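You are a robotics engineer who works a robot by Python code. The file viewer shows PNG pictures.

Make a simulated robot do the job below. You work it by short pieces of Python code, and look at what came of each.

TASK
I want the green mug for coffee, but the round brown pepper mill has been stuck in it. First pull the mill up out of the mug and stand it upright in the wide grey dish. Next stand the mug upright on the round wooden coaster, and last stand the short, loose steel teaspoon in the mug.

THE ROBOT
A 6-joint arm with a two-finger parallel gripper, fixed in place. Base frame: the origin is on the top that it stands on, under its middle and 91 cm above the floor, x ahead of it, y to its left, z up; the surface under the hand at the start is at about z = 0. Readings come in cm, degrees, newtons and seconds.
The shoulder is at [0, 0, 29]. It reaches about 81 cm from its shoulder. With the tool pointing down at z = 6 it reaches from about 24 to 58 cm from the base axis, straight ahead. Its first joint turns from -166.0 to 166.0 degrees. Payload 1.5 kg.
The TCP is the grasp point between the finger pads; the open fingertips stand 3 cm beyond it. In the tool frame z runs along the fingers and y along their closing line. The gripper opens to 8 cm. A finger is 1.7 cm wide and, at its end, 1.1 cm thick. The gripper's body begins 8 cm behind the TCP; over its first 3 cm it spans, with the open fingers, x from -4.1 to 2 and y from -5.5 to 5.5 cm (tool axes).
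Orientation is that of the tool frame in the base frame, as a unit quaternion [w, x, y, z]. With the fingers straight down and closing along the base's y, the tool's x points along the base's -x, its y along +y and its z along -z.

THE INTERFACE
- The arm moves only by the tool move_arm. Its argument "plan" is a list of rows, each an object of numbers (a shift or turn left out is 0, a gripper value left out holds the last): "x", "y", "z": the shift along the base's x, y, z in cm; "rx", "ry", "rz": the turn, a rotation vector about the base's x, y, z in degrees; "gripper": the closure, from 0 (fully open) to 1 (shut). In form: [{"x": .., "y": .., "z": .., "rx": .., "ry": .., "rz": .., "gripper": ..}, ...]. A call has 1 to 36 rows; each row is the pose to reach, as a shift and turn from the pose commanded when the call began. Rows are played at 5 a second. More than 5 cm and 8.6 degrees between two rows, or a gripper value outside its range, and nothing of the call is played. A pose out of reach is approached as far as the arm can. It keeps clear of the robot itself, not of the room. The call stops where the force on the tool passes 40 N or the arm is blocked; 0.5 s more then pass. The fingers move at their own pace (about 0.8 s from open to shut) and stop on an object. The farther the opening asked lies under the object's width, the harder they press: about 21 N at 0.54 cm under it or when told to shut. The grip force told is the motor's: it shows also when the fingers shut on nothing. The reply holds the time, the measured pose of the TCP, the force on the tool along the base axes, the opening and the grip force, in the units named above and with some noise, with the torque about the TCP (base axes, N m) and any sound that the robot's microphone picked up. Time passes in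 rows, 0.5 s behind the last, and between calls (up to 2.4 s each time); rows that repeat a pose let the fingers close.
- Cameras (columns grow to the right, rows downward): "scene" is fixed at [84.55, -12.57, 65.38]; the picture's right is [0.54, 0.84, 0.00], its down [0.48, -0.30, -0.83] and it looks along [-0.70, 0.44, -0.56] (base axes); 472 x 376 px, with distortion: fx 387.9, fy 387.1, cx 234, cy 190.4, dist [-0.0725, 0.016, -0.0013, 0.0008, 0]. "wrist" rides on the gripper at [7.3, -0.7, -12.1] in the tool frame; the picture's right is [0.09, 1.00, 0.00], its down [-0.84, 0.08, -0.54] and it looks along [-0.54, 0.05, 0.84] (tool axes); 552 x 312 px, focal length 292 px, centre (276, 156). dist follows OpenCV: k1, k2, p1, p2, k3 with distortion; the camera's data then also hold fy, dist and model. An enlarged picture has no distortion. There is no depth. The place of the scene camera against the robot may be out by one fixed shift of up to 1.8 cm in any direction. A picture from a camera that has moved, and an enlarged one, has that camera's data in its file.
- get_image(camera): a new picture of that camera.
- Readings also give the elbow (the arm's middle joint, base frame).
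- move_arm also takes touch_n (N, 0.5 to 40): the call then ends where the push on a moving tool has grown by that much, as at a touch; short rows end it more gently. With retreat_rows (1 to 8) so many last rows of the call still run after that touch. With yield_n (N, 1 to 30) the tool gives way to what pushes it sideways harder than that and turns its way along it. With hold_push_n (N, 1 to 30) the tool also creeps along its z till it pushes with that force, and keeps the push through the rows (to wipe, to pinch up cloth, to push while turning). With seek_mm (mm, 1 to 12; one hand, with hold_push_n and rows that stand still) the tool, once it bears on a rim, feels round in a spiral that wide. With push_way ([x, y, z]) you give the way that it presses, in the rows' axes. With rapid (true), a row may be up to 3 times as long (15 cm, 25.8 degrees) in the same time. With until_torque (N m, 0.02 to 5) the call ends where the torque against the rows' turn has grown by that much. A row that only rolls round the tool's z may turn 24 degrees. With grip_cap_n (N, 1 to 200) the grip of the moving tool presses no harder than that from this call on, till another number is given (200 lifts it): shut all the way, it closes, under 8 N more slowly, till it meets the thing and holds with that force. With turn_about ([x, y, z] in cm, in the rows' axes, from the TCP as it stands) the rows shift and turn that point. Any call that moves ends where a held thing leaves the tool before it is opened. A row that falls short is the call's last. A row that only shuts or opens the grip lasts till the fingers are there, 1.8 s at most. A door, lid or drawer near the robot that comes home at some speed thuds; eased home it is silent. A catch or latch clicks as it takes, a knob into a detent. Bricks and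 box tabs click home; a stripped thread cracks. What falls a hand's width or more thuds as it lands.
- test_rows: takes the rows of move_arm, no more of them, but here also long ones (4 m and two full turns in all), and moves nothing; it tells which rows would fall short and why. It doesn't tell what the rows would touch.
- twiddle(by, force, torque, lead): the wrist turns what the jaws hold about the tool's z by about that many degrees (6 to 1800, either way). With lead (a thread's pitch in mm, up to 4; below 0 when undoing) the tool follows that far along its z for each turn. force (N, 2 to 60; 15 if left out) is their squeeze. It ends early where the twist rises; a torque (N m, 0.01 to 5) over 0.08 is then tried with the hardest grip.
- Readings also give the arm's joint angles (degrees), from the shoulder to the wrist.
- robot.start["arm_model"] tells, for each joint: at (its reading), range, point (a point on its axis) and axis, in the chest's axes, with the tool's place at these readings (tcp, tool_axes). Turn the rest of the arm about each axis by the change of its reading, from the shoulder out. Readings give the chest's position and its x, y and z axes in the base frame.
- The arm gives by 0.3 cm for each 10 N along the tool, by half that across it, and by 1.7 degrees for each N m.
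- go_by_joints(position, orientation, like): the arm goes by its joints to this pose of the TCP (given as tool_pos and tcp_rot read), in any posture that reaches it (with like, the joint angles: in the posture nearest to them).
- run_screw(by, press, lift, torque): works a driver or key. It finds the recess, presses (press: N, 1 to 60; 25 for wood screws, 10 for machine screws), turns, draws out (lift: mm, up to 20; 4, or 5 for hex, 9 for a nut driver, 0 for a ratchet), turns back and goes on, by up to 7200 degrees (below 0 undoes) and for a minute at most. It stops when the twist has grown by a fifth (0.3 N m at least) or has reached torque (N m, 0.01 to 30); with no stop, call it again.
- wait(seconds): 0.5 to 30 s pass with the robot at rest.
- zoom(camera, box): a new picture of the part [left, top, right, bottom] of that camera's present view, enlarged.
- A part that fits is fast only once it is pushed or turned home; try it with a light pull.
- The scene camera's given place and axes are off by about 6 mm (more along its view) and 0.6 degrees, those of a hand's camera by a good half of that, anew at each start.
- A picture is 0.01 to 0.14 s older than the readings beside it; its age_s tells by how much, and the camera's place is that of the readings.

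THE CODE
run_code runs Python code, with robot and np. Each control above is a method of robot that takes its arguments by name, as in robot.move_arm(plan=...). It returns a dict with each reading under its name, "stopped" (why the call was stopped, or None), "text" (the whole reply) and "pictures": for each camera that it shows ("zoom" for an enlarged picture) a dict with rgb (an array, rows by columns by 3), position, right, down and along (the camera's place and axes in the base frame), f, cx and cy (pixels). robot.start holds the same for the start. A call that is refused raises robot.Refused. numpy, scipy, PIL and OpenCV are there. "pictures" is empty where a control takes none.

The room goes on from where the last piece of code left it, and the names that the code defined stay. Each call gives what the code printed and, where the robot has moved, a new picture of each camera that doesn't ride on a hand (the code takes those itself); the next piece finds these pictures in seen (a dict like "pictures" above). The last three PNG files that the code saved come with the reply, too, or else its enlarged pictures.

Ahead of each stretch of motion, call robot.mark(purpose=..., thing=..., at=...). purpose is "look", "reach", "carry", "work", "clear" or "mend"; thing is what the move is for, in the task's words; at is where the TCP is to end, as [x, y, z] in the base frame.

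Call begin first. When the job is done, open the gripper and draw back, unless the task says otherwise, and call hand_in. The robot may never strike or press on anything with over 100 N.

Request:
begin()

```text
The code runs in /workdir/runs/start0.
time: 0.0
tool_pos: [31.94, 15.78, 39.23]
tcp_rot: [0.001, 0.002, 1.0, 0.0]
contact_force: [-0.8, 0.3, -0.7]
ft_torque: [0.0, -0.01, -0.02]
finger_gap: 8.01
grip_force: 0.0
joint angles: [-26.4, 8.9, 0.0, 79.8, -36.0, 111.1, -9.6]
elbow: [6.89, 3.5, 58.37]
chest position: [-0.01, -0.08, 28.98]
chest axes: [[1.0, -0.0002, 0.0], [0.0002, 1.0, 0.0], [0.0, 0.0, 1.0]]
at 0 s; pictures: scene
```

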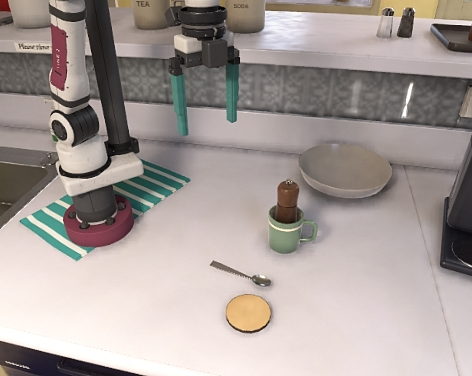

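```python
print(robot.start.keys())
print(robot.start['arm_model'])
print(robot.start['text'])
from PIL import Image
def save(p,name,s=1):
    im=Image.fromarray(p['rgb'])
    if s!=1: im=im.resize((int(im.width*s),int(im.height*s)),Image.LANCZOS)
    im.save(name)
w=robot.get_image(camera='wrist'); 
W0=w['pictures']['wrist']
print({k:v for k,v in W0.items() if k!='rgb'})
S0=robot.start['pictures']['scene']
print({k:v for k,v in S0.items() if k!='rgb'})
save(W0,'w0.png',2)
z=robot.zoom(camera='scene',box=[245,170,335,260]); Z1=z['pictures']['zoom']
print({k:v for k,v in Z1.items() if k!='rgb'},Z1['rgb'].shape)
save(Z1,'z1.png')
z=robot.zoom(camera='scene',box=[195,245,295,345]); Z2=z['pictures']['zoom']
save(Z2,'z2.png')
```

```text
dict_keys(['stopped', 'text', 'time', 'tool_pos', 'tcp_rot', 'contact_force', 'ft_torque', 'finger_gap', 'grip_force', 'joint angles', 'elbow', 'chest position', 'chest axes', 'pictures', 'arm_model'])
{'at': [-26.36, 8.94, 0.0, 79.85, -36.04, 111.09, -9.56], 'range': [[-164.0, 164.0], [-84.0, 118.0], [0.0, 0.0], [2.0, 147.0], [-164.0, 164.0], [-164.0, 164.0], [-172.0, 172.0]], 'point': [[0.0, 0.0, -10.0], [0.0, 0.0, 0.0], [1.25, 0.62, 8.89], [6.83, 3.39, 29.17], [14.8, 7.34, 32.36], [31.86, 15.79, 32.76], [31.87, 15.8, 25.76]], 'axis': [[0.0, 0.0, -1.0], [-0.4441, 0.896, 0.0], [0.0, 0.0, 0.0], [-0.4441, 0.896, 0.0], [0.8958, 0.444, 0.0211], [0.1467, 0.8542, -0.4988], [0.0009, 0.0015, -1.0]], 'slides': [False, False, False, False, False, False, False], 'tcp': [31.88, 15.82, 10.26], 'tool_axes': [[-1.0, 0.0029, -0.0009], [0.0029, 1.0, 0.0015], [0.0009, 0.0015, -1.0]]}
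time: 0.0
tool_pos: [31.94, 15.78, 39.23]
tcp_rot: [0.001, 0.002, 1.0, 0.0]
contact_force: [-0.8, 0.3, -0.7]
ft_torque: [0.0, -0.01, -0.02]
finger_gap: 8.01
grip_force: 0.0
joint angles: [-26.4, 8.9, 0.0, 79.8, -36.0, 111.1, -9.6]
elbow: [6.89, 3.5, 58.37]
chest position: [-0.01, -0.08, 28.98]
chest axes: [[1.0, -0.0002, 0.0], [0.0002, 1.0, 0.0], [0.0, 0.0, 1.0]]
{'position': array([24.51, 15.17, 51.31]), 'right': array([-8.89e-02,  9.96e-01, -1.00e-04]), 'down': array([0.8365, 0.0747, 0.5429]), 'along': array([ 0.5407,  0.0482, -0.8398]), 'f': 291.8, 'cx': 276.0, 'cy': 156.0, 'age_s': 0.101}
{'position': array([ 84.55, -12.57,  65.38]), 'right': array([0.5383, 0.8428, 0.    ]), 'down': array([ 0.4757, -0.3038, -0.8255]), 'along': array([-0.6957,  0.4443, -0.5644]), 'f': 387.9, 'cx': 234.0, 'cy': 190.4, 'fy': 387.1, 'dist': array([-0.0725,  0.016 , -0.0013,  0.0008,  0.    ]), 'model': 'radial', 'age_s': 0.095}
{'position': array([ 84.55, -12.57,  65.38]), 'right': array([0.5383, 0.8428, 0.    ]), 'down': array([ 0.4757, -0.3038, -0.8255]), 'along': array([-0.6957,  0.4443, -0.5644]), 'f': 1608.0, 'cx': 2.2, 'cy': 85.0, 'age_s': 0.095} (376, 472, 3)
at 0 s; pictures: w0.png, z1.png, z2.png
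```

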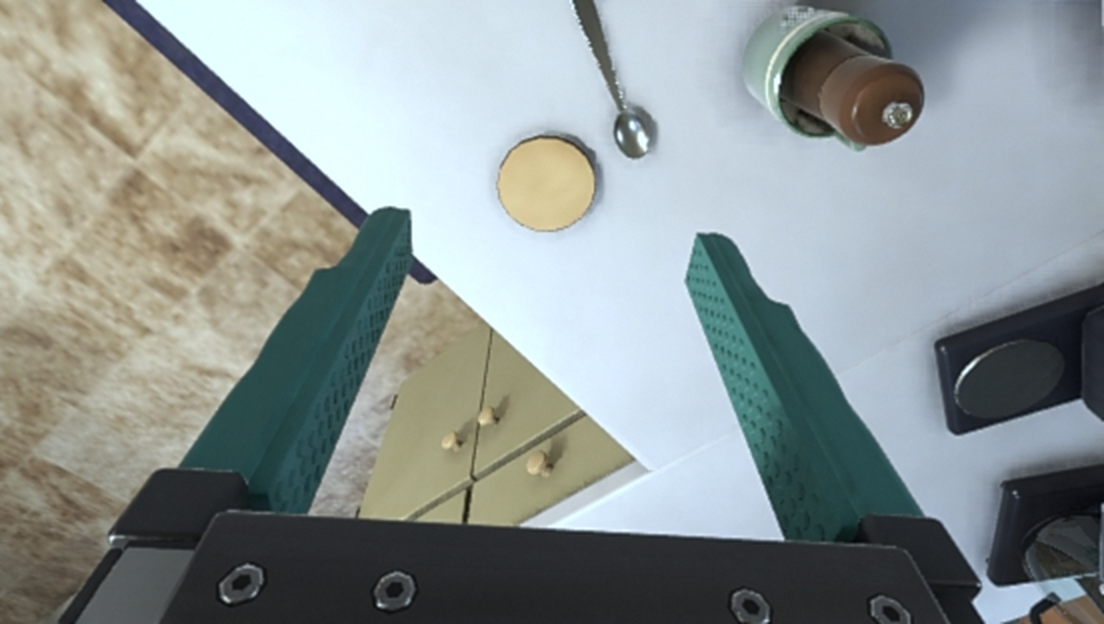

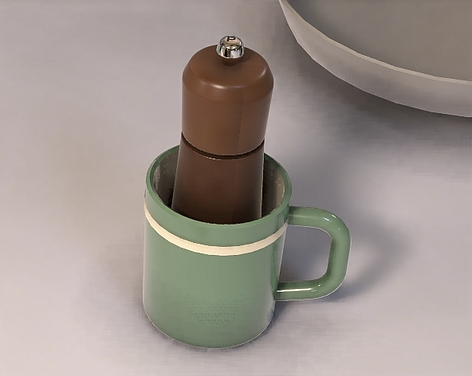

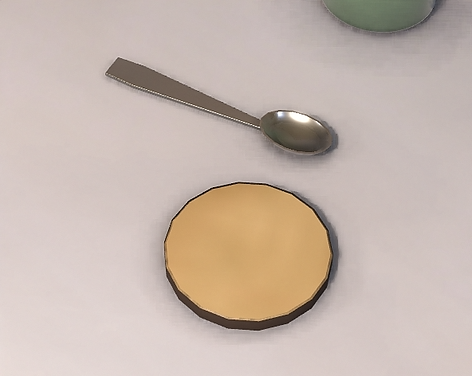

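```python
z=robot.zoom(camera='scene',box=[290,120,400,210]); Z3=z['pictures']['zoom']; save(Z3,'z3.png',2)
z=robot.zoom(camera='wrist',box=[360,0,480,85]); Z4=z['pictures']['zoom']; save(Z4,'z4.png',2)
z=robot.zoom(camera='wrist',box=[230,0,350,125]); Z5=z['pictures']['zoom']; save(Z5,'z5.png',2)
for Z in (Z3,Z4,Z5): print({k:v for k,v in Z.items() if k!='rgb'},Z['rgb'].shape)
```

```text
{'position': array([ 84.55, -12.57,  65.38]), 'right': array([0.5383, 0.8428, 0.    ]), 'down': array([ 0.4757, -0.3038, -0.8255]), 'along': array([-0.6957,  0.4443, -0.5644]), 'f': 1596.0, 'cx': -225.7, 'cy': 293.9, 'age_s': 0.095} (376, 472, 3)
{'position': array([24.51, 15.17, 51.31]), 'right': array([-8.89e-02,  9.96e-01, -1.00e-04]), 'down': array([0.8365, 0.0747, 0.5429]), 'along': array([ 0.5407,  0.0482, -0.8398]), 'f': 1071.0, 'cx': -252.6, 'cy': 572.6, 'age_s': 0.101} (312, 552, 3)
{'position': array([24.51, 15.17, 51.31]), 'right': array([-8.89e-02,  9.96e-01, -1.00e-04]), 'down': array([0.8365, 0.0747, 0.5429]), 'along': array([ 0.5407,  0.0482, -0.8398]), 'f': 728.3, 'cx': 241.1, 'cy': 389.4, 'age_s': 0.101} (312, 552, 3)
at 0 s; pictures: z3.png, z4.png, z5.png
```

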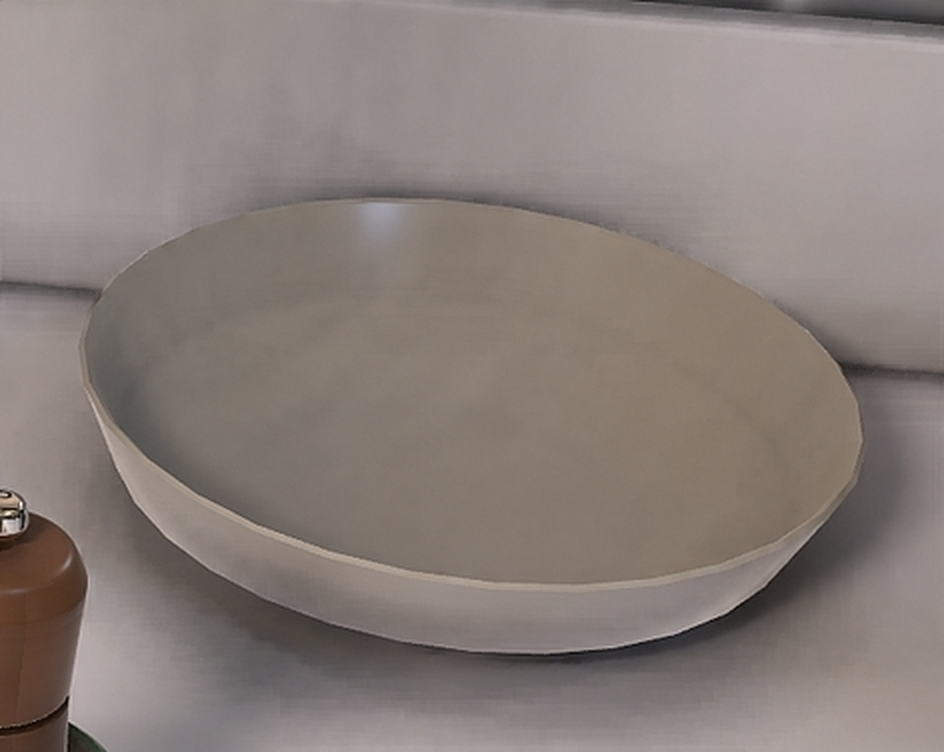

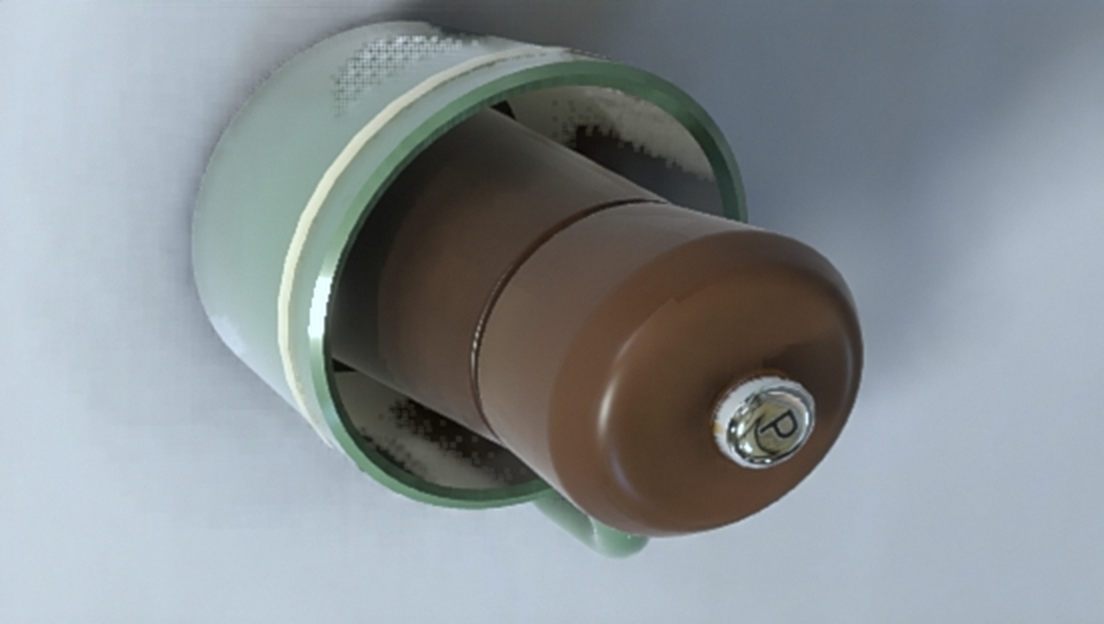

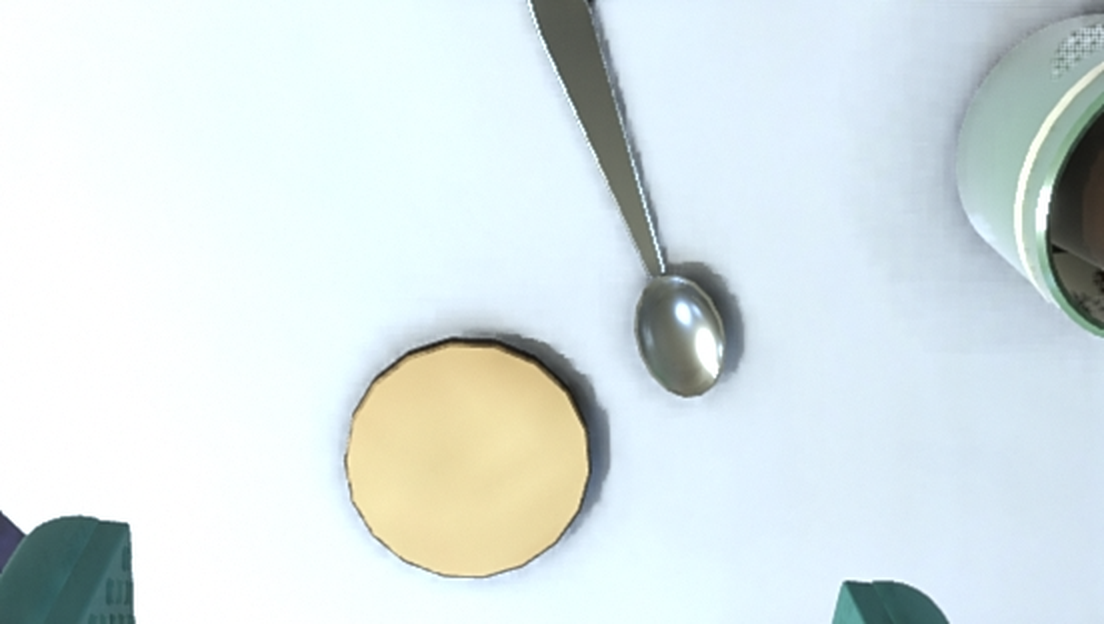

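```python
import cv2
from scipy.optimize import least_squares
from scipy.spatial.transform import Rotation as R
np.set_printoptions(precision=2,suppress=True)
def ray(p,u,v):
    x=(u-p['cx'])/p['f']; y=(v-p['cy'])/p.get('fy',p['f'])
    if 'dist' in p:
        x,y=cv2.undistortPoints(np.array([[[x,y]]],float),np.eye(3),np.array(p['dist']))[0,0]
    d=np.array(p['along'])+x*np.array(p['right'])+y*np.array(p['down'])
    return np.array(p['position'],float),d/np.linalg.norm(d)
def onz(p,u,v,z=0):
    o,d=ray(p,u,v); return o+d*(z-o[2])/d[2]
def proj(p,X):
    X=np.atleast_2d(X)-np.array(p['position'])
    zz=X@p['along']; x=X@p['right']/zz; y=X@p['down']/zz
    if 'dist' in p:
        k1,k2,p1,p2,k3=p['dist']; r2=x*x+y*y; a=1+k1*r2+k2*r2*r2
        x,y=x*a+2*p1*x*y+p2*(r2+2*x*x),y*a+p1*(r2+2*y*y)+2*p2*x*y
    return np.c_[x*p['f']+p['cx'],y*p.get('fy',p['f'])+p['cy']]
def tri(*obs):
    A=np.zeros((3,3));b=np.zeros(3);rs=[]
    for p,u,v in obs:
        o,d=ray(p,u,v);M=np.eye(3)-np.outer(d,d);A+=M;b+=M@o;rs.append((o,M))
    X=np.linalg.solve(A,b)
    return X,[round(float(np.linalg.norm(M@(X-o))),2) for o,M in rs]
def fitc(p,pts,z,s=1):
    P=np.array([onz(p,u/s,v/s,z)[:2] for u,v in pts])
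    r=least_squares(lambda q:np.linalg.norm(P-q[:2],axis=1)-q[2],[*P.mean(0),4])
    return r.x,round(float(np.std(r.fun)),3)
print('mill top',tri((Z1,231,39),(Z4,778/2,428/2)))
print('coaster',tri((Z2,248.5,251),(Z5,468/2,462/2)))
print('spoon neck',tri((Z2,260,124),(Z5,657/2,274/2)))
print('spoon tip',tri((Z2,330,143),(Z5,697/2,395/2)))
for z in (0,0.5,1):
    print(z,'coaster',onz(Z2,248.5,251,z),onz(Z5,234,231,z),'neck',onz(Z2,260,124,z),onz(Z5,657/2,137,z),'end',onz(Z2,112,65,z),'tip',onz(Z2,330,143,z),onz(Z5,697/2,395/2,z))
rimS=[(146,180),(153,161),(178,145),(265,153),(285,171),(292,191),(286,208),(270,222),(240,229),(215,229),(185,222),(160,208),(149,194)]
rimW=[(310,340),(322,265),(365,185),(430,118),(500,77),(580,60),(660,77),(718,125),(745,200),(330,430),(380,482),(460,507),(540,497)]
for z in (7,8,8.5,9,9.5,10):
    print(z,fitc(Z1,rimS,z),fitc(Z4,rimW,z,2))
baseS=[(142,297),(150,320),(175,340),(212,348),(245,343),(266,329),(274,312)]
baseW=[(192,240),(205,165),(245,100),(310,46),(380,22),(205,310)]
print('base',fitc(Z1,baseS,0.2),fitc(Z4,baseW,0.2,2))
dishS=[(80,350),(100,292),(150,250),(240,214),(380,198),(520,208),(660,245),(780,305),(845,375),(863,440),(850,495),(790,545),(680,580),(560,591),(420,581),(290,548),(190,495),(115,430),(88,390)]
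for z in (3,4,5,6,7): print('dish',z,fitc(Z3,dishS,z,2))
coS=[(164,243),(172,218),(188,200),(212,187),(240,181),(268,184),(295,194),(316,211),(329,233),(333,257),(327,281),(311,301),(287,316),(258,322),(228,319),(200,308),(178,290),(167,267)]
coW=[(345,460),(352,415),(376,380),(410,355),(450,343),(490,344),(530,360),(565,388),(585,425),(591,465),(580,510),(555,545),(520,568),(475,578),(435,574),(395,556),(365,525)]
for z in (0.5,1,1.5):print('co',z,fitc(Z2,coS,z),fitc(Z5,coW,z,2))
```

```text
mill top (array([31.18, 35.12, 19.57]), [0.61, 0.61])
coaster (array([43.57, 16.66,  0.96]), [0.35, 0.35])
spoon neck (array([36.4 , 22.42,  1.02]), [0.33, 0.33])
spoon tip (array([40.26, 24.5 ,  1.63]), [0.5, 0.5])
0 coaster [43.06 17.44  0.  ] [43.77 16.36  0.  ] neck [35.71 23.31  0.  ] [36.5  22.25  0.  ] end [26.51 18.2   0.  ] tip [39.22 25.99  0.  ] [40.55 24.33  0.  ]
0.5 coaster [43.38 17.21  0.5 ] [43.59 16.35  0.5 ] neck [36.08 23.04  0.5 ] [36.38 22.18  0.5 ] end [26.96 17.97  0.5 ] tip [39.56 25.7   0.5 ] [40.39 24.24  0.5 ]
1 coaster [43.7  16.98  1.  ] [43.4  16.34  1.  ] neck [36.46 22.76  1.  ] [36.26 22.11  1.  ] end [27.4  17.73  1.  ] tip [39.91 25.4   1.  ] [40.23 24.15  1.  ]
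7 (array([28.14, 38.63,  4.31]), 0.034) (array([31.5 , 36.08,  4.15]), 0.015)
8 (array([29.11, 37.75,  4.23]), 0.034) (array([31.34, 35.61,  4.05]), 0.015)
8.5 (array([29.59, 37.31,  4.2 ]), 0.033) (array([31.26, 35.38,  4.01]), 0.014)
9 (array([30.07, 36.87,  4.16]), 0.033) (array([31.18, 35.14,  3.96]), 0.014)
9.5 (array([30.56, 36.43,  4.12]), 0.033) (array([31.11, 34.9 ,  3.91]), 0.014)
10 (array([31.04, 35.99,  4.09]), 0.033) (array([31.03, 34.67,  3.86]), 0.014)
base (array([30.3 , 36.71,  3.94]), 0.015) (array([31.13, 35.04,  3.73]), 0.015)
dish 3 (array([14.4 , 73.95, 14.68]), 0.13)
dish 4 (array([15.53, 72.56, 14.45]), 0.128)
dish 5 (array([16.65, 71.18, 14.21]), 0.126)
dish 6 (array([17.77, 69.79, 13.98]), 0.124)
dish 7 (array([18.9 , 68.4 , 13.74]), 0.122)
co 0.5 (array([43.22, 17.3 ,  4.69]), 0.026) (array([43.73, 16.35,  4.5 ]), 0.019)
co 1 (array([43.53, 17.07,  4.65]), 0.026) (array([43.54, 16.33,  4.46]), 0.019)
co 1.5 (array([43.85, 16.84,  4.62]), 0.026) (array([43.35, 16.32,  4.41]), 0.019)
at 0 s; pictures: none, as the robot has not moved
```

```python
z=robot.zoom(camera='scene',box=[150,20,270,145]); Z6=z['pictures']['zoom']; save(Z6,'z6.png',2)
z=robot.zoom(camera='scene',box=[50,170,150,260]); Z7=z['pictures']['zoom']; save(Z7,'z7.png',2)
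z=robot.zoom(camera='scene',box=[205,250,277,300]); Z8=z['pictures']['zoom']; save(Z8,'z8.png',2)
tips=np.array([[31.94+dx,15.78+dy,36.23] for dx in (-.85,.85) for dy in (-5.1,-4,4,5.1)])
print(proj(Z6,tips)*2)
print(proj(Z7,[[0,0,0],[0,0,3]])*2)
```

```text
[[288.37 719.58]
 [323.68 710.03]
 [565.23 644.69]
 [596.48 636.23]
 [315.47 743.32]
 [351.23 733.4 ]
 [595.58 665.66]
 [627.16 656.9 ]]
[[490.95 480.23]
 [472.35 406.6 ]]
at 0 s; pictures: z6.png, z7.png, z8.png
```

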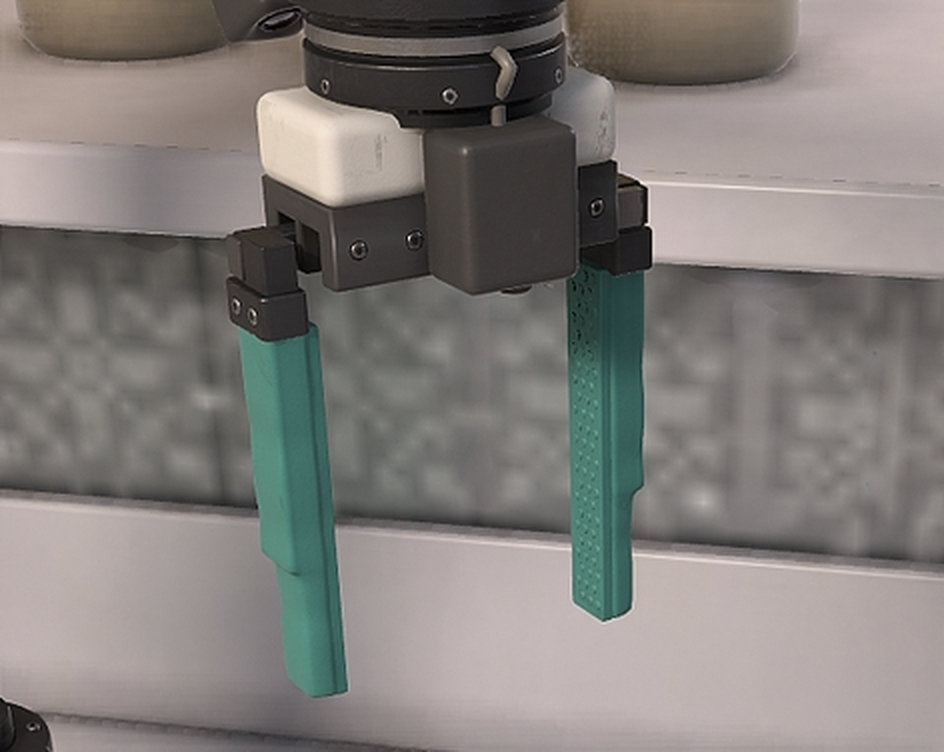

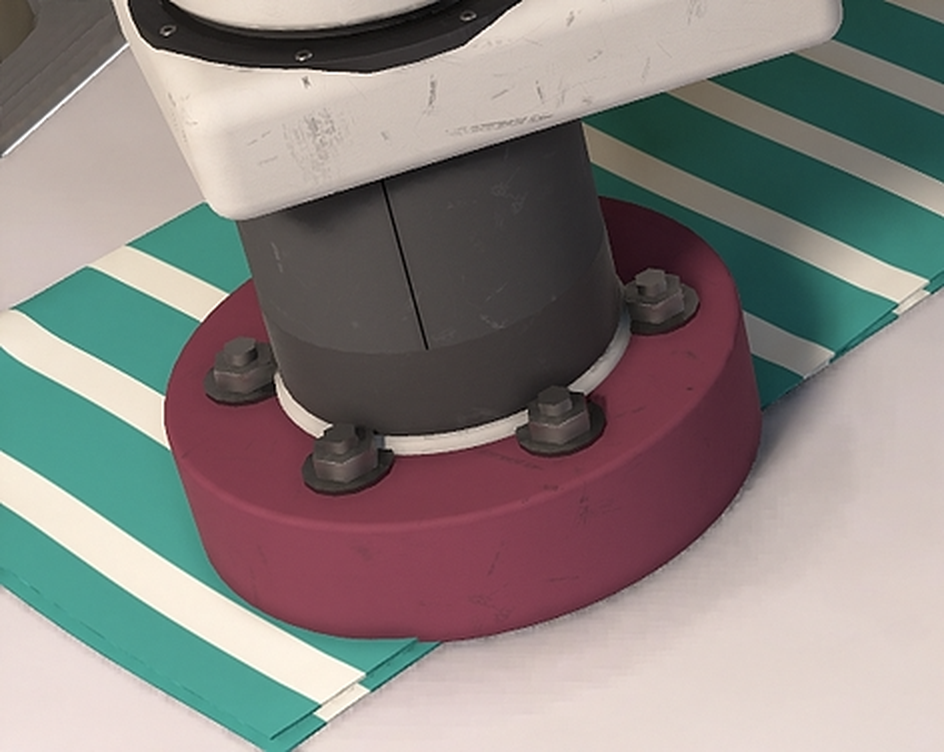

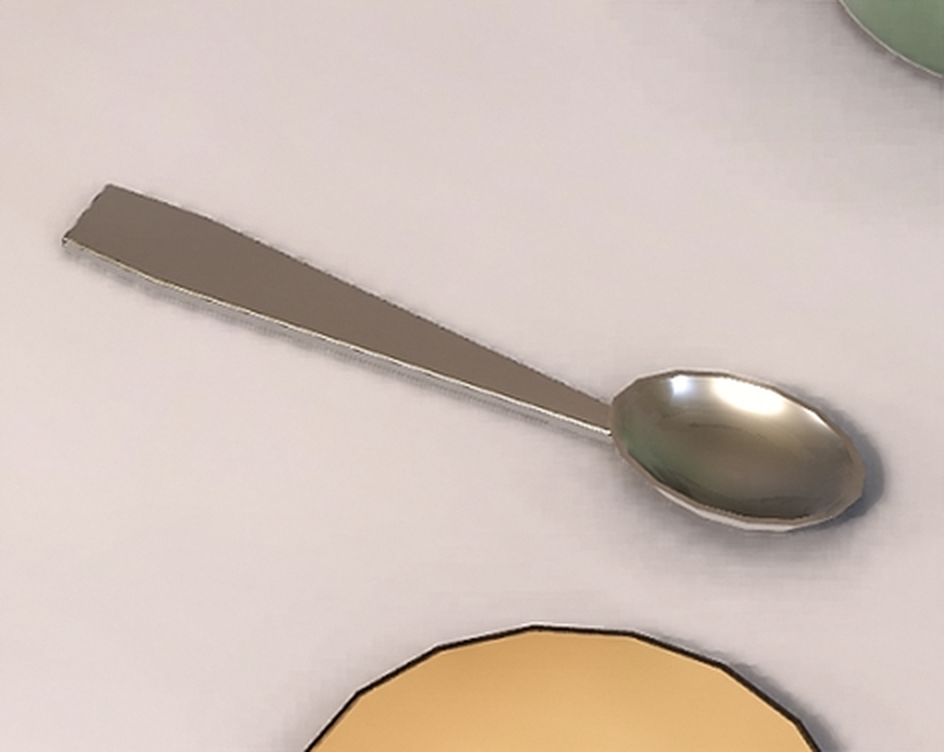

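```python
def adj(p,q):
    r=R.from_rotvec(np.radians(q[3:6])); n=dict(p)
    n['position']=np.array(p['position'])+q[:3]
    for k in('right','down','along'): n[k]=r.apply(p[k])
    return n
def circres(p,pts,c,z,r,s=1):
    P=np.array([onz(p,u/s,v/s,z)[:2] for u,v in pts]); return np.linalg.norm(P-c,axis=1)-r
rb=[(212,570),(240,603),(300,630),(380,640),(460,641),(540,627),(620,597),(690,550),(740,495),(762,435)]
def res(q):
    qs,qw=q[:6],q[6:12]; mx,my,mh,mr,mb,cx,cy,ch,cr,br,mt=q[12:23]; neck=q[23:26]
    out=[qs[:3]/1.2,qs[3:]/0.4,qw[:3]/0.25,qw[3:]/0.25]
    out.append(((proj(adj(Z6,qs),[[32.79,11.78,36.23],[32.79,19.78,36.23],[31.09,19.78,36.23]])*2-[[347,691],[603,621],[575,600]])/4).ravel())
    out.append(((proj(adj(W0,qw),[[31.09,11.78,36.23],[32.79,11.78,36.23],[31.09,19.78,36.23],[32.79,19.78,36.23]])*2-[[410,210],[411,257],[697,234],[686,279]])/4).ravel())
    out.append(circres(adj(Z7,qs),rb,[0,0],0,br,2)/0.1)
    out.append(circres(adj(Z1,qs),rimS,[mx,my],mh,mr)/0.06)
    out.append(circres(adj(Z4,qw),rimW,[mx,my],mh,mr,2)/0.05)
    out.append(circres(adj(Z1,qs),baseS,[mx,my],0.2,mb)/0.08)
    out.append(circres(adj(Z4,qw),baseW,[mx,my],0.2,mb,2)/0.08)
    out.append(circres(adj(Z2,qs),coS,[cx,cy],ch,cr)/0.06)
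    out.append(circres(adj(Z5,qw),coW,[cx,cy],ch,cr,2)/0.06)
    out.append((proj(adj(Z1,qs),[mx,my,mt])[0]-[231,39])/4)
    out.append((proj(adj(Z4,qw),[mx,my,mt])[0]-[389,214])/6)
    out.append((proj(adj(Z8,qs),neck)[0]-[305,210])/2)
    out.append((proj(adj(Z5,qw),neck)[0]-[328.5,137])/1.5)
    return np.concatenate(out)
q0=np.r_[np.zeros(12),31.1,35.1,9.2,4,3.8,43.5,16.3,1,4.5,8,19.5,36.3,22.2,.7]
sol=least_squares(res,q0); q=sol.x; print(q[:6],q[6:12],q[12:],sol.cost, len(sol.fun))
print(np.sqrt(np.diag(np.linalg.inv(sol.jac.T@sol.jac))))
print(sol.fun[12:26],sol.fun[-8:])
QS,QW=q[:6].copy(),q[6:12].copy()
for z in (3,4,5,6,7): print('dish',z,fitc(adj(Z3,QS),dishS,z,2))
dishL=[(130,495),(165,535),(225,577),(300,613),(400,642),(500,653),(600,651),(690,630),(765,590)]
for z in (0,1,2,3): print('dishlow',z,fitc(adj(Z3,QS),dishL,z,2))
dishI=[(140,385),(200,325),(300,298),(420,290),(560,310),(680,360),(760,420),(785,470)]
for z in (1,2,3): print('dishin',z,fitc(adj(Z3,QS),dishI,z,2))
print('wall foot',onz(adj(Z3,QS),0,142,0),onz(adj(Z3,QS),470,188,0))
S=adj(S0,QS)
print('handle',[onz(adj(Z1,QS),u,v,z) for u,v,z in [(292,215,7.6),(325,219,7.6),(278,291,2.2),(315,291,2.2)]])
for z in (0.2,0.5,0.8): print('spoon',z,[onz(adj(Z8,QS),u/2,v/2,z)[:2] for u,v in [(108,185),(64,237),(205,216),(160,281),(610,404),(610,432),(862,490)]])
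```

```text
[-1.1   0.54 -1.51 -0.55 -0.08 -0.1 ] [-0.14 -0.1   0.18  0.08 -0.03  0.08] [31.07 35.21  8.97  3.99  3.83 43.59 16.34  0.76  4.51  8.6  18.42 36.35
 22.18  0.21] 20.809497340536144 118
[0.26 0.25 0.19 0.16 0.15 0.14 0.09 0.08 0.12 0.15 0.15 0.19 0.12 0.11
 0.06 0.02 0.04 0.1  0.11 0.1  0.02 0.08 0.2  0.13 0.13 0.15]
[ 1.25  0.01  0.04 -0.02 -0.83  0.03  0.58 -0.69  0.89  1.02 -0.66 -0.8
 -1.04  0.79] [ 0.08  0.04  0.07 -0.03  0.31 -0.09 -0.44 -0.25]
dish 3 (array([16.24, 70.67, 14.02]), 0.078)
dish 4 (array([17.35, 69.31, 13.79]), 0.077)
dish 5 (array([18.45, 67.95, 13.56]), 0.075)
dish 6 (array([19.56, 66.59, 13.33]), 0.074)
dish 7 (array([20.66, 65.23, 13.1 ]), 0.073)
dishlow 0 (array([16.85, 69.97, 12.51]), 0.03)
dishlow 1 (array([17.89, 68.69, 12.31]), 0.03)
dishlow 2 (array([18.93, 67.4 , 12.12]), 0.029)
dishlow 3 (array([19.98, 66.12, 11.92]), 0.029)
dishin 1 (array([17.45, 69.33, 11.79]), 0.1)
dishin 2 (array([18.5 , 68.04, 11.61]), 0.098)
dishin 3 (array([19.55, 66.74, 11.42]), 0.097)
wall foot [-2.55 64.34  0.  ] [23.02 89.97  0.  ]
handle [array([34.16, 37.98,  7.6 ]), array([35.41, 39.26,  7.6 ]), array([34.16, 37.62,  2.2 ]), array([35.3 , 39.37,  2.2 ])]
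spoon 0.2 [array([27.06, 17.89]), array([27.73, 16.62]), array([28.64, 18.93]), array([29.54, 17.49]), array([36.05, 22.36]), array([36.56, 22.01]), array([39.84, 24.76])]
spoon 0.5 [array([27.33, 17.75]), array([27.99, 16.49]), array([28.89, 18.78]), array([29.79, 17.35]), array([36.27, 22.2 ]), array([36.78, 21.85]), array([40.04, 24.59])]
spoon 0.8 [array([27.59, 17.61]), array([28.26, 16.35]), array([29.15, 18.64]), array([30.04, 17.21]), array([36.5 , 22.04]), array([37.  , 21.69]), array([40.25, 24.41])]
at 0 s; pictures: none, as the robot has not moved
```

```python
AM=robot.start['arm_model']
AT=np.array(AM['at']); PT=np.array(AM['point'])+[0,0,29]; AX=np.array(AM['axis']); RG=np.array(AM['range'])
T0=np.array(AM['tcp'])+[0,0,29]; R0=R.from_matrix(np.array(AM['tool_axes']).T)
IDX=[0,1,3,4,5,6]
def fk(j):
    p=T0.copy(); r=R0
    for i in IDX[::-1]:
        rr=R.from_rotvec(AX[i]/np.linalg.norm(AX[i])*np.radians(j[i]-AT[i])); p=rr.apply(p-PT[i])+PT[i]; r=rr*r
    return p,r
def ik(p,r,j0):
    j0=np.array(j0,float)
    def f(x):
        j=j0.copy(); j[IDX]=x; pp,rr=fk(j); return np.r_[pp-p,np.degrees((rr*r.inv()).as_rotvec())*0.4]
    s=least_squares(f,np.clip(j0[IDX],RG[IDX,0]+.01,RG[IDX,1]-.01),bounds=(RG[IDX,0],RG[IDX,1])); j=j0.copy(); j[IDX]=s.x
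    return j,np.linalg.norm(s.fun)
DOWN=R.from_matrix(np.diag([-1.,1,-1]))
def ori(yaw,tilt=0): return R.from_euler('z',yaw,degrees=True)*R.from_euler('y',-tilt,degrees=True)*DOWN
def q2r(q): return R.from_quat([q[1],q[2],q[3],q[0]])
CMD={'p':np.array(robot.start['tool_pos']),'r':q2r(robot.start['tcp_rot']),'j':np.array(robot.start['joint angles']),'g':0.0}
from scipy.ndimage import gaussian_filter1d
def path(wps,v=3.5,w=7.0,blend=0.8,ramp=3):
    """wps: list of (p,r[,g]); rounded corners, eased ends"""
    P=[CMD['p']];RR=[CMD['r']];G=[CMD['g']]
    for x in wps:
        P.append(np.array(x[0],float));RR.append(x[1] if x[1] is not None else RR[-1]);G.append(x[2] if len(x)>2 else G[-1])
    from scipy.spatial.transform import Slerp
    L=[max(np.linalg.norm(P[i+1]-P[i])/v,np.degrees((RR[i+1]*RR[i].inv()).magnitude())/w,1e-3) for i in range(len(P)-1)]
    s=np.r_[0,np.cumsum(L)]; N=1200; ss=np.linspace(0,s[-1],N); ss[-1]=s[-1]
    Q=Slerp(s,R.concatenate(RR))(ss).as_quat()
    for i in range(1,N):
        if Q[i]@Q[i-1]<0: Q[i]*=-1
    X=np.c_[np.array([np.interp(ss,s,np.array(P)[:,k]) for k in range(3)]).T,Q]
    if len(wps)>1 and blend>0:
        Xp=np.r_[2*X[0]-X[:0:-1],X,2*X[-1]-X[-2::-1]]
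        X=gaussian_filter1d(Xp,min(blend/(s[-1]/N),N/4.5),axis=0)[N-1:2*N-1]
    n=max(2,int(np.ceil(s[-1]+min(ramp,s[-1]+0.5)))); ra=min(ramp,n/2)
    t=np.linspace(0,n,n*100+1); vel=np.minimum(1,np.minimum(t,n-t)/ra); c=np.r_[0,np.cumsum((vel[1:]+vel[:-1])/2)]; c*=s[-1]/c[-1]
    out=[]
    for u in c[100::100]:
        x=np.array([np.interp(u,ss,X[:,k]) for k in range(7)])
        out.append((x[:3],R.from_quat(x[3:]),float(np.interp(u,s,G))))
    return out
def rows(ps):
    o=[];g0=CMD['g']
    for p,r,g in ps:
        d=p-CMD['p']; rv=np.degrees((r*CMD['r'].inv()).as_rotvec())
        row=dict(zip(('x','y','z','rx','ry','rz'),[round(float(a),3) for a in (*d,*rv)]))
        if abs(g-g0)>1e-6: row['gripper']=round(min(1,max(0,g)),4); g0=g
        o.append(row)
    return o
def check(ps,every=2,j=None,test=True):
    j=CMD['j'] if j is None else j
    for i,(p,r,g) in enumerate(ps):
        jn,e=ik(p,r,j)
        if i%every==0 or i==len(ps)-1 or e>.1: print(i,p,r.apply([0,0,1]),round(g,2),jn.round(0)[IDX],'dj',np.abs(jn-j).max().round(0),'err',round(e,2))
        j=jn
    if test: print(robot.test_rows(plan=rows(ps))['text'])
    return j
def go(ps,**k):
    global LAST
    r=robot.move_arm(plan=rows(ps),**k); LAST=r
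    print(r['text'],'\nstopped:',r['stopped'])
    if r['stopped']: CMD['p']=np.array(r['tool_pos']);CMD['r']=q2r(r['tcp_rot'])
    else: CMD['p'],CMD['r']=ps[-1][0].copy(),ps[-1][1]
    CMD['g']=ps[-1][2];CMD['j']=np.array(r['joint angles'])
    print('err',np.array(r['tool_pos'])-ps[-1][0],np.degrees((q2r(r['tcp_rot'])*ps[-1][1].inv()).as_rotvec()))
    return r
# mill profile from silhouettes
def prof(p,u,v,c):
    o,d=ray(p,u,v); t=((np.array(c)-o[:2])@d[:2])/(d[:2]@d[:2]); X=o+t*d
    return round(float(np.linalg.norm(X[:2]-c)),2),round(float(X[2]),2)
MC=np.array([31.07,35.21]); A1=adj(Z1,QS)
for a in [(182,78),(273,84),(182,132),(264,141),(172,205),(262,215),(196,53),(262,57),(146,182),(292,192),(143,297),(274,312)]: print(a,prof(A1,*a,MC))
rg=ori(88,42); G=np.r_[MC,14.4]; pre=G-rg.apply([0,0,1])*10
ps=path([(pre,rg)]); j=check(ps,1)
for p,r in [(G,rg),(G+[0,0,11],rg),([25,51,25],ori(84,42)),([19.5,66.6,23],ori(78,42)),([19.5,66.6,15],ori(78,42))]:
    j,e=ik(np.array(p),r,j); print(p,j[IDX],e)
```

```text
(182, 78) (2.39, 15.8)
(273, 84) (2.36, 15.91)
(182, 132) (2.19, 12.27)
(264, 141) (2.21, 12.17)
(172, 205) (2.46, 7.2)
(262, 215) (2.53, 7.11)
(196, 53) (1.75, 17.42)
(262, 57) (1.65, 17.51)
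(146, 182) (3.97, 8.75)
(292, 192) (4.0, 9.02)
(143, 297) (3.78, 0.24)
(274, 312) (3.8, 0.15)
0 [31.93 15.93 39.02] [ 0.01  0.01 -1.  ] 0.0 [-26.   9.  81. -35. 110. -10.] dj 2.0 err 0.0
1 [31.89 16.39 38.4 ] [ 0.03  0.03 -1.  ] 0.0 [-27.   8.  83. -32. 105. -10.] dj 4.0 err 0.0
2 [31.82 17.15 37.37] [ 0.06  0.06 -1.  ] 0.0 [-27.   6.  87. -28.  98. -12.] dj 7.0 err 0.0
3 [31.74 18.06 36.12] [ 0.09  0.11 -0.99] 0.0 [-28.   5.  92. -23.  90. -14.] dj 8.0 err 0.0
4 [31.66 18.97 34.88] [ 0.12  0.16 -0.98] 0.0 [-28.   3.  97. -18.  83. -18.] dj 8.0 err 0.0
5 [31.59 19.88 33.64] [ 0.14  0.21 -0.97] 0.0 [-28.   2. 101. -13.  76. -23.] dj 7.0 err 0.0
6 [31.51 20.79 32.39] [ 0.15  0.27 -0.95] 0.0 [-28.   2. 105.  -8.  69. -29.] dj 7.0 err 0.0
7 [31.43 21.7  31.15] [ 0.16  0.32 -0.93] 0.0 [-27.   2. 108.  -2.  63. -36.] dj 7.0 err 0.0
8 [31.35 22.61 29.91] [ 0.16  0.38 -0.91] 0.0 [-27.   2. 111.   5.  57. -45.] dj 9.0 err 0.0
9 [31.27 23.52 28.67] [ 0.16  0.43 -0.89] 0.0 [-27.   3. 114.  12.  53. -55.] dj 10.0 err 0.0
10 [31.19 24.43 27.42] [ 0.15  0.48 -0.87] 0.0 [-26.   5. 116.  20.  50. -66.] dj 12.0 err 0.0
11 [31.11 25.34 26.18] [ 0.13  0.53 -0.84] 0.0 [-25.   7. 118.  28.  47. -79.] dj 13.0 err 0.0
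12 [31.03 26.25 24.94] [ 0.11  0.57 -0.81] 0.0 [-25.   9. 119.  36.  46. -93.] dj 14.0 err 0.0
13 [30.95 27.16 23.7 ] [ 0.08  0.62 -0.78] 0.0 [ -24.   12.  120.   43.   47. -106.] dj 14.0 err 0.0
14 [30.89 27.92 22.66] [ 0.05  0.65 -0.76] 0.0 [ -24.   15.  120.   48.   48. -117.] dj 11.0 err 0.0
15 [30.85 28.37 22.04] [ 0.03  0.66 -0.75] 0.0 [ -24.   17.  119.   50.   49. -124.] dj 6.0 err 0.0
16 [30.84 28.52 21.83] [ 0.02  0.67 -0.74] 0.0 [ -24.   17.  119.   51.   49. -126.] dj 2.0 err 0.0
every row is in reach
[31.07 35.21 14.4 ] [ -33.43   32.3   114.     70.62   38.93 -135.1 ] 1.2744065171440415e-11
[31.07 35.21 25.4 ] [ -33.43   18.52  108.26   43.9    47.61 -107.31] 1.005434757124336e-10
[25, 51, 25] [-56.96  29.62  91.42  34.85  30.85 -68.15] 2.4277803449122067e-13
[19.5, 66.6, 23] [-72.48  55.71  47.95  -3.9   40.22 -19.82] 9.990599044990635e-11
[19.5, 66.6, 15] [-72.48  61.23  53.71   2.39  27.16 -19.51] 4.729815202347951e-14
at 0 s; pictures: scene
```

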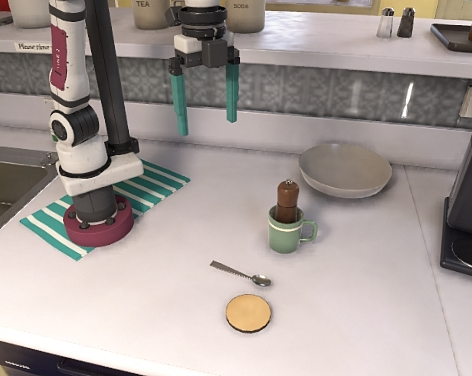

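```python
robot.mark(purpose='reach',thing='round brown pepper mill',at=[float(a) for a in G])
r=go(ps)
print(r['pictures'].keys())
W1=robot.get_image(camera='wrist')['pictures']['wrist']; save(W1,'w1.png',2)
print({k:v for k,v in W1.items() if k!='rgb'})
RW1=q2r(r['tcp_rot'])
```

```text
time: 3.8
tool_pos: [30.79, 28.57, 21.89]
tcp_rot: [0.257, -0.649, 0.671, 0.25]
contact_force: [0.8, 0.3, 0.2]
ft_torque: [-0.01, 0.02, -0.01]
finger_gap: 8.01
grip_force: 0.0
joint angles: [-24.1, 17.2, 0.0, 119.1, 50.4, 49.3, -125.4]
elbow: [10.86, 4.79, 56.59]
joints allow a turn about the tool's z of: [290.0, -40.0]
chest position: [-0.01, -0.08, 28.98]
chest axes: [[1.0, 0.0, 0.0], [0.0, 1.0, 0.0], [0.0, 0.0, 1.0]] 
stopped: None
err [-0.05  0.05  0.06] [0.02 0.11 0.13]
dict_keys([])
{'position': array([31.08, 15.05, 25.94]), 'right': array([-1.  , -0.04, -0.06]), 'down': array([-0.07,  0.26,  0.96]), 'along': array([-0.02,  0.96, -0.26]), 'f': 291.8, 'cx': 276.0, 'cy': 156.0, 'age_s': 0.104}
at 4 s; pictures: scene, w1.png
```

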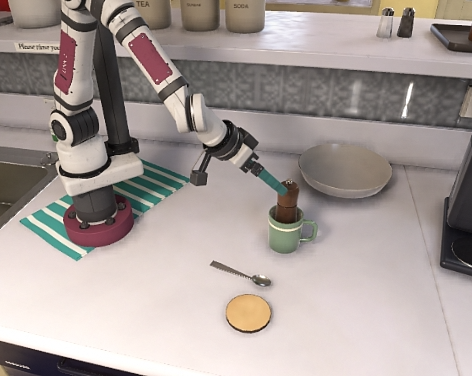

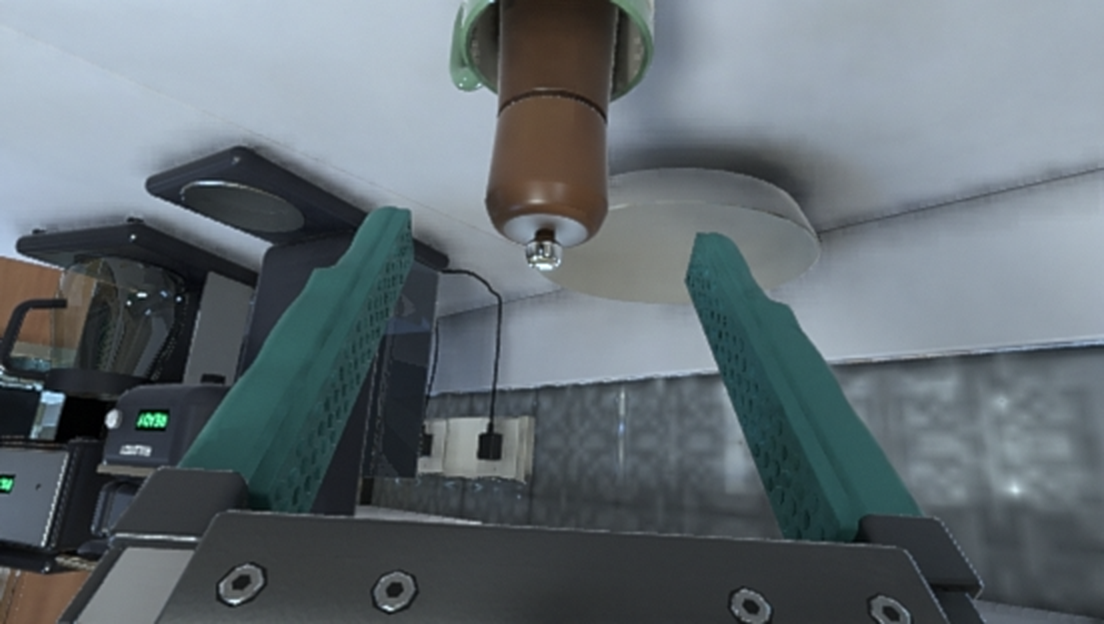

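```python
RS=q2r(robot.start['tcp_rot'])
QWT=np.r_[RS.inv().apply(QW[:3]),RS.inv().apply(QW[3:])]
def adjw(p,r): return adj(p,np.r_[r.apply(QWT[:3]),r.apply(QWT[3:])])
Z9=robot.zoom(camera='wrist',box=[240,65,430,165])['pictures']['zoom']; save(Z9,'z9.png',2)
A=adjw(W1,RW1)
print(proj(A,[[*MC,18.4],[*MC,17.5]])*2)
for a in [(486,200),(608,205),(498,110),(608,118)]: print(prof(A,a[0]/2,a[1]/2,MC))
print(tri((A,544/2,262/2),(adj(Z1,QS),231,39),(adj(Z4,QW),389,214)))
Z10=robot.zoom(camera='scene',box=[220,130,330,260])['pictures']['zoom']; save(Z10,'z10.png',2)
```

```text
[[546.69 258.96]
 [548.23 236.44]]
(2.44, 16.33)
(2.19, 16.15)
(2.32, 12.43)
(2.05, 12.39)
(array([31.12, 35.16, 18.51]), [0.06, 0.03, 0.05])
at 4 s; pictures: z9.png, z10.png
```

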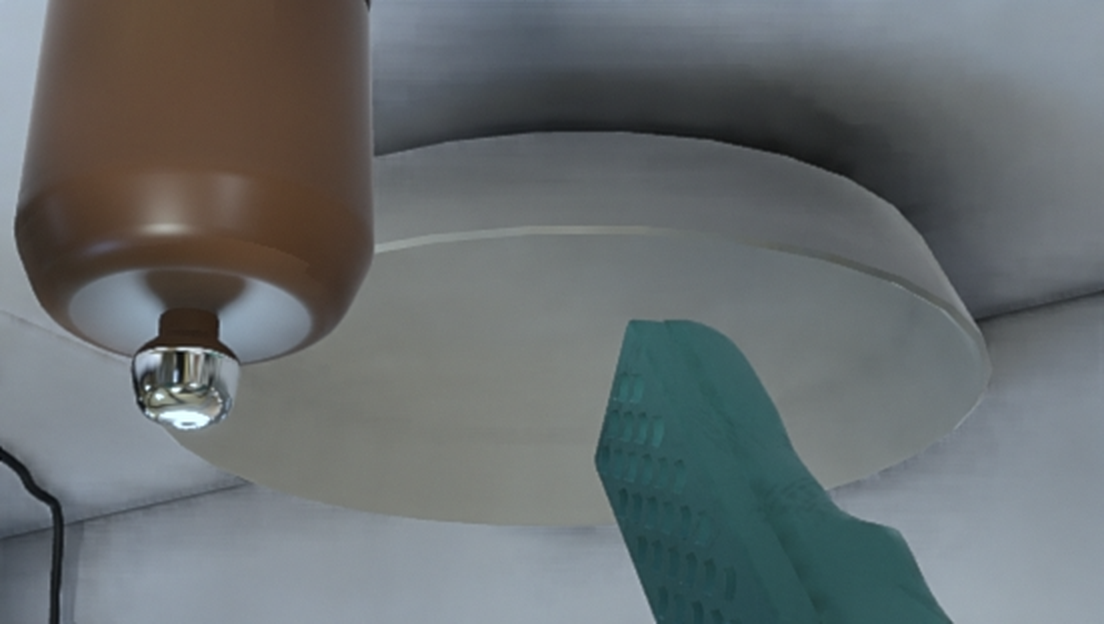

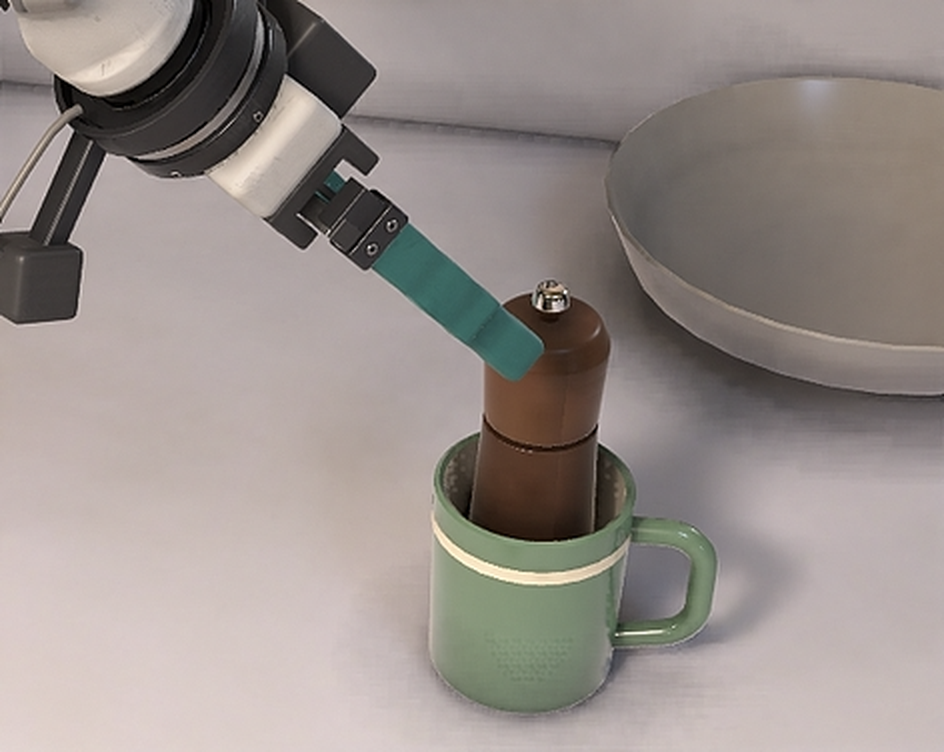

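```python
dishW=[(378,243),(450,231),(540,226),(640,228),(740,239),(840,260),(915,290),(965,325),(990,370),(978,405),(940,445),(880,474),(600,526),(500,525),(400,517),(300,498),(225,470),(180,442)]
dishWL=[(378,157),(450,141),(540,131),(630,132),(720,141),(790,157),(850,180),(893,208)]
A9=adjw(Z9,RW1);A3=adj(Z3,QS)
for a,b in ((dishS,dishW),(dishL,dishWL)):
    s=least_squares(lambda q:np.r_[circres(A3,a,q[:2],q[2],q[3],2),circres(A9,b,q[:2],q[2],q[3],2)],[19,67,5,13]); print(s.x,np.std(s.fun))
MC=np.array([31.17,35.2]); G=np.r_[MC,14.4]
r=go(path([(G,rg)],v=2.5,ramp=2))
W2=robot.get_image(camera='wrist')['pictures']['wrist']; save(W2,'w2.png',2)
if not r['stopped'] and np.linalg.norm(r['contact_force'])<4:
    r=go([(G,rg,1.0)])
W3=robot.get_image(camera='wrist')['pictures']['wrist']; save(W3,'w3.png',2)
Z10=robot.zoom(camera='scene',box=[220,130,330,260])['pictures']['zoom']; save(Z10,'z10.png',2)
```

```text
[19.97 65.91  6.58 13.2 ] 0.2083858760270176
[20.05 65.98  3.44 12.24] 0.1455928739885034
time: 5.5
tool_pos: [31.15, 35.22, 14.4]
tcp_rot: [0.257, -0.649, 0.671, 0.249]
contact_force: [-0.4, -0.1, 0.0]
ft_torque: [0.03, 0.02, 0.0]
finger_gap: 8.01
grip_force: 0.1
joint angles: [-33.5, 32.3, 0.0, 113.8, 70.2, 39.0, -134.5]
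elbow: [15.57, 10.43, 52.76]
joints allow a turn about the tool's z of: [300.0, -30.0]
chest position: [-0.01, -0.08, 28.98]
chest axes: [[1.0, 0.0, 0.0], [0.0, 1.0, 0.0], [0.0, 0.0, 1.0]] 
stopped: None
err [-0.02  0.02  0.  ] [-0.05  0.03  0.1 ]
time: 6.7
tool_pos: [31.19, 35.21, 14.38]
tcp_rot: [0.256, -0.648, 0.673, 0.249]
contact_force: [0.3, 0.0, -0.7]
mean force: [0.2, 0.07, 0.09]
ft_torque: [0.0, -0.01, 0.03]
finger_gap: 4.64
grip_force: 21.0
joint angles: [-33.4, 32.4, 0.0, 113.8, 70.2, 39.0, -134.6]
elbow: [15.46, 10.15, 52.77]
joints allow a turn about the tool's z of: [300.0, -30.0]
chest position: [-0.01, -0.08, 28.98]
chest axes: [[1.0, 0.0, 0.0], [0.0, 1.0, 0.0], [0.0, 0.0, 1.0]] 
stopped: None
err [ 0.02  0.01 -0.02] [-0.15  0.2  -0.09]
at 7 s; pictures: scene, w2.png, w3.png, z10.png
```

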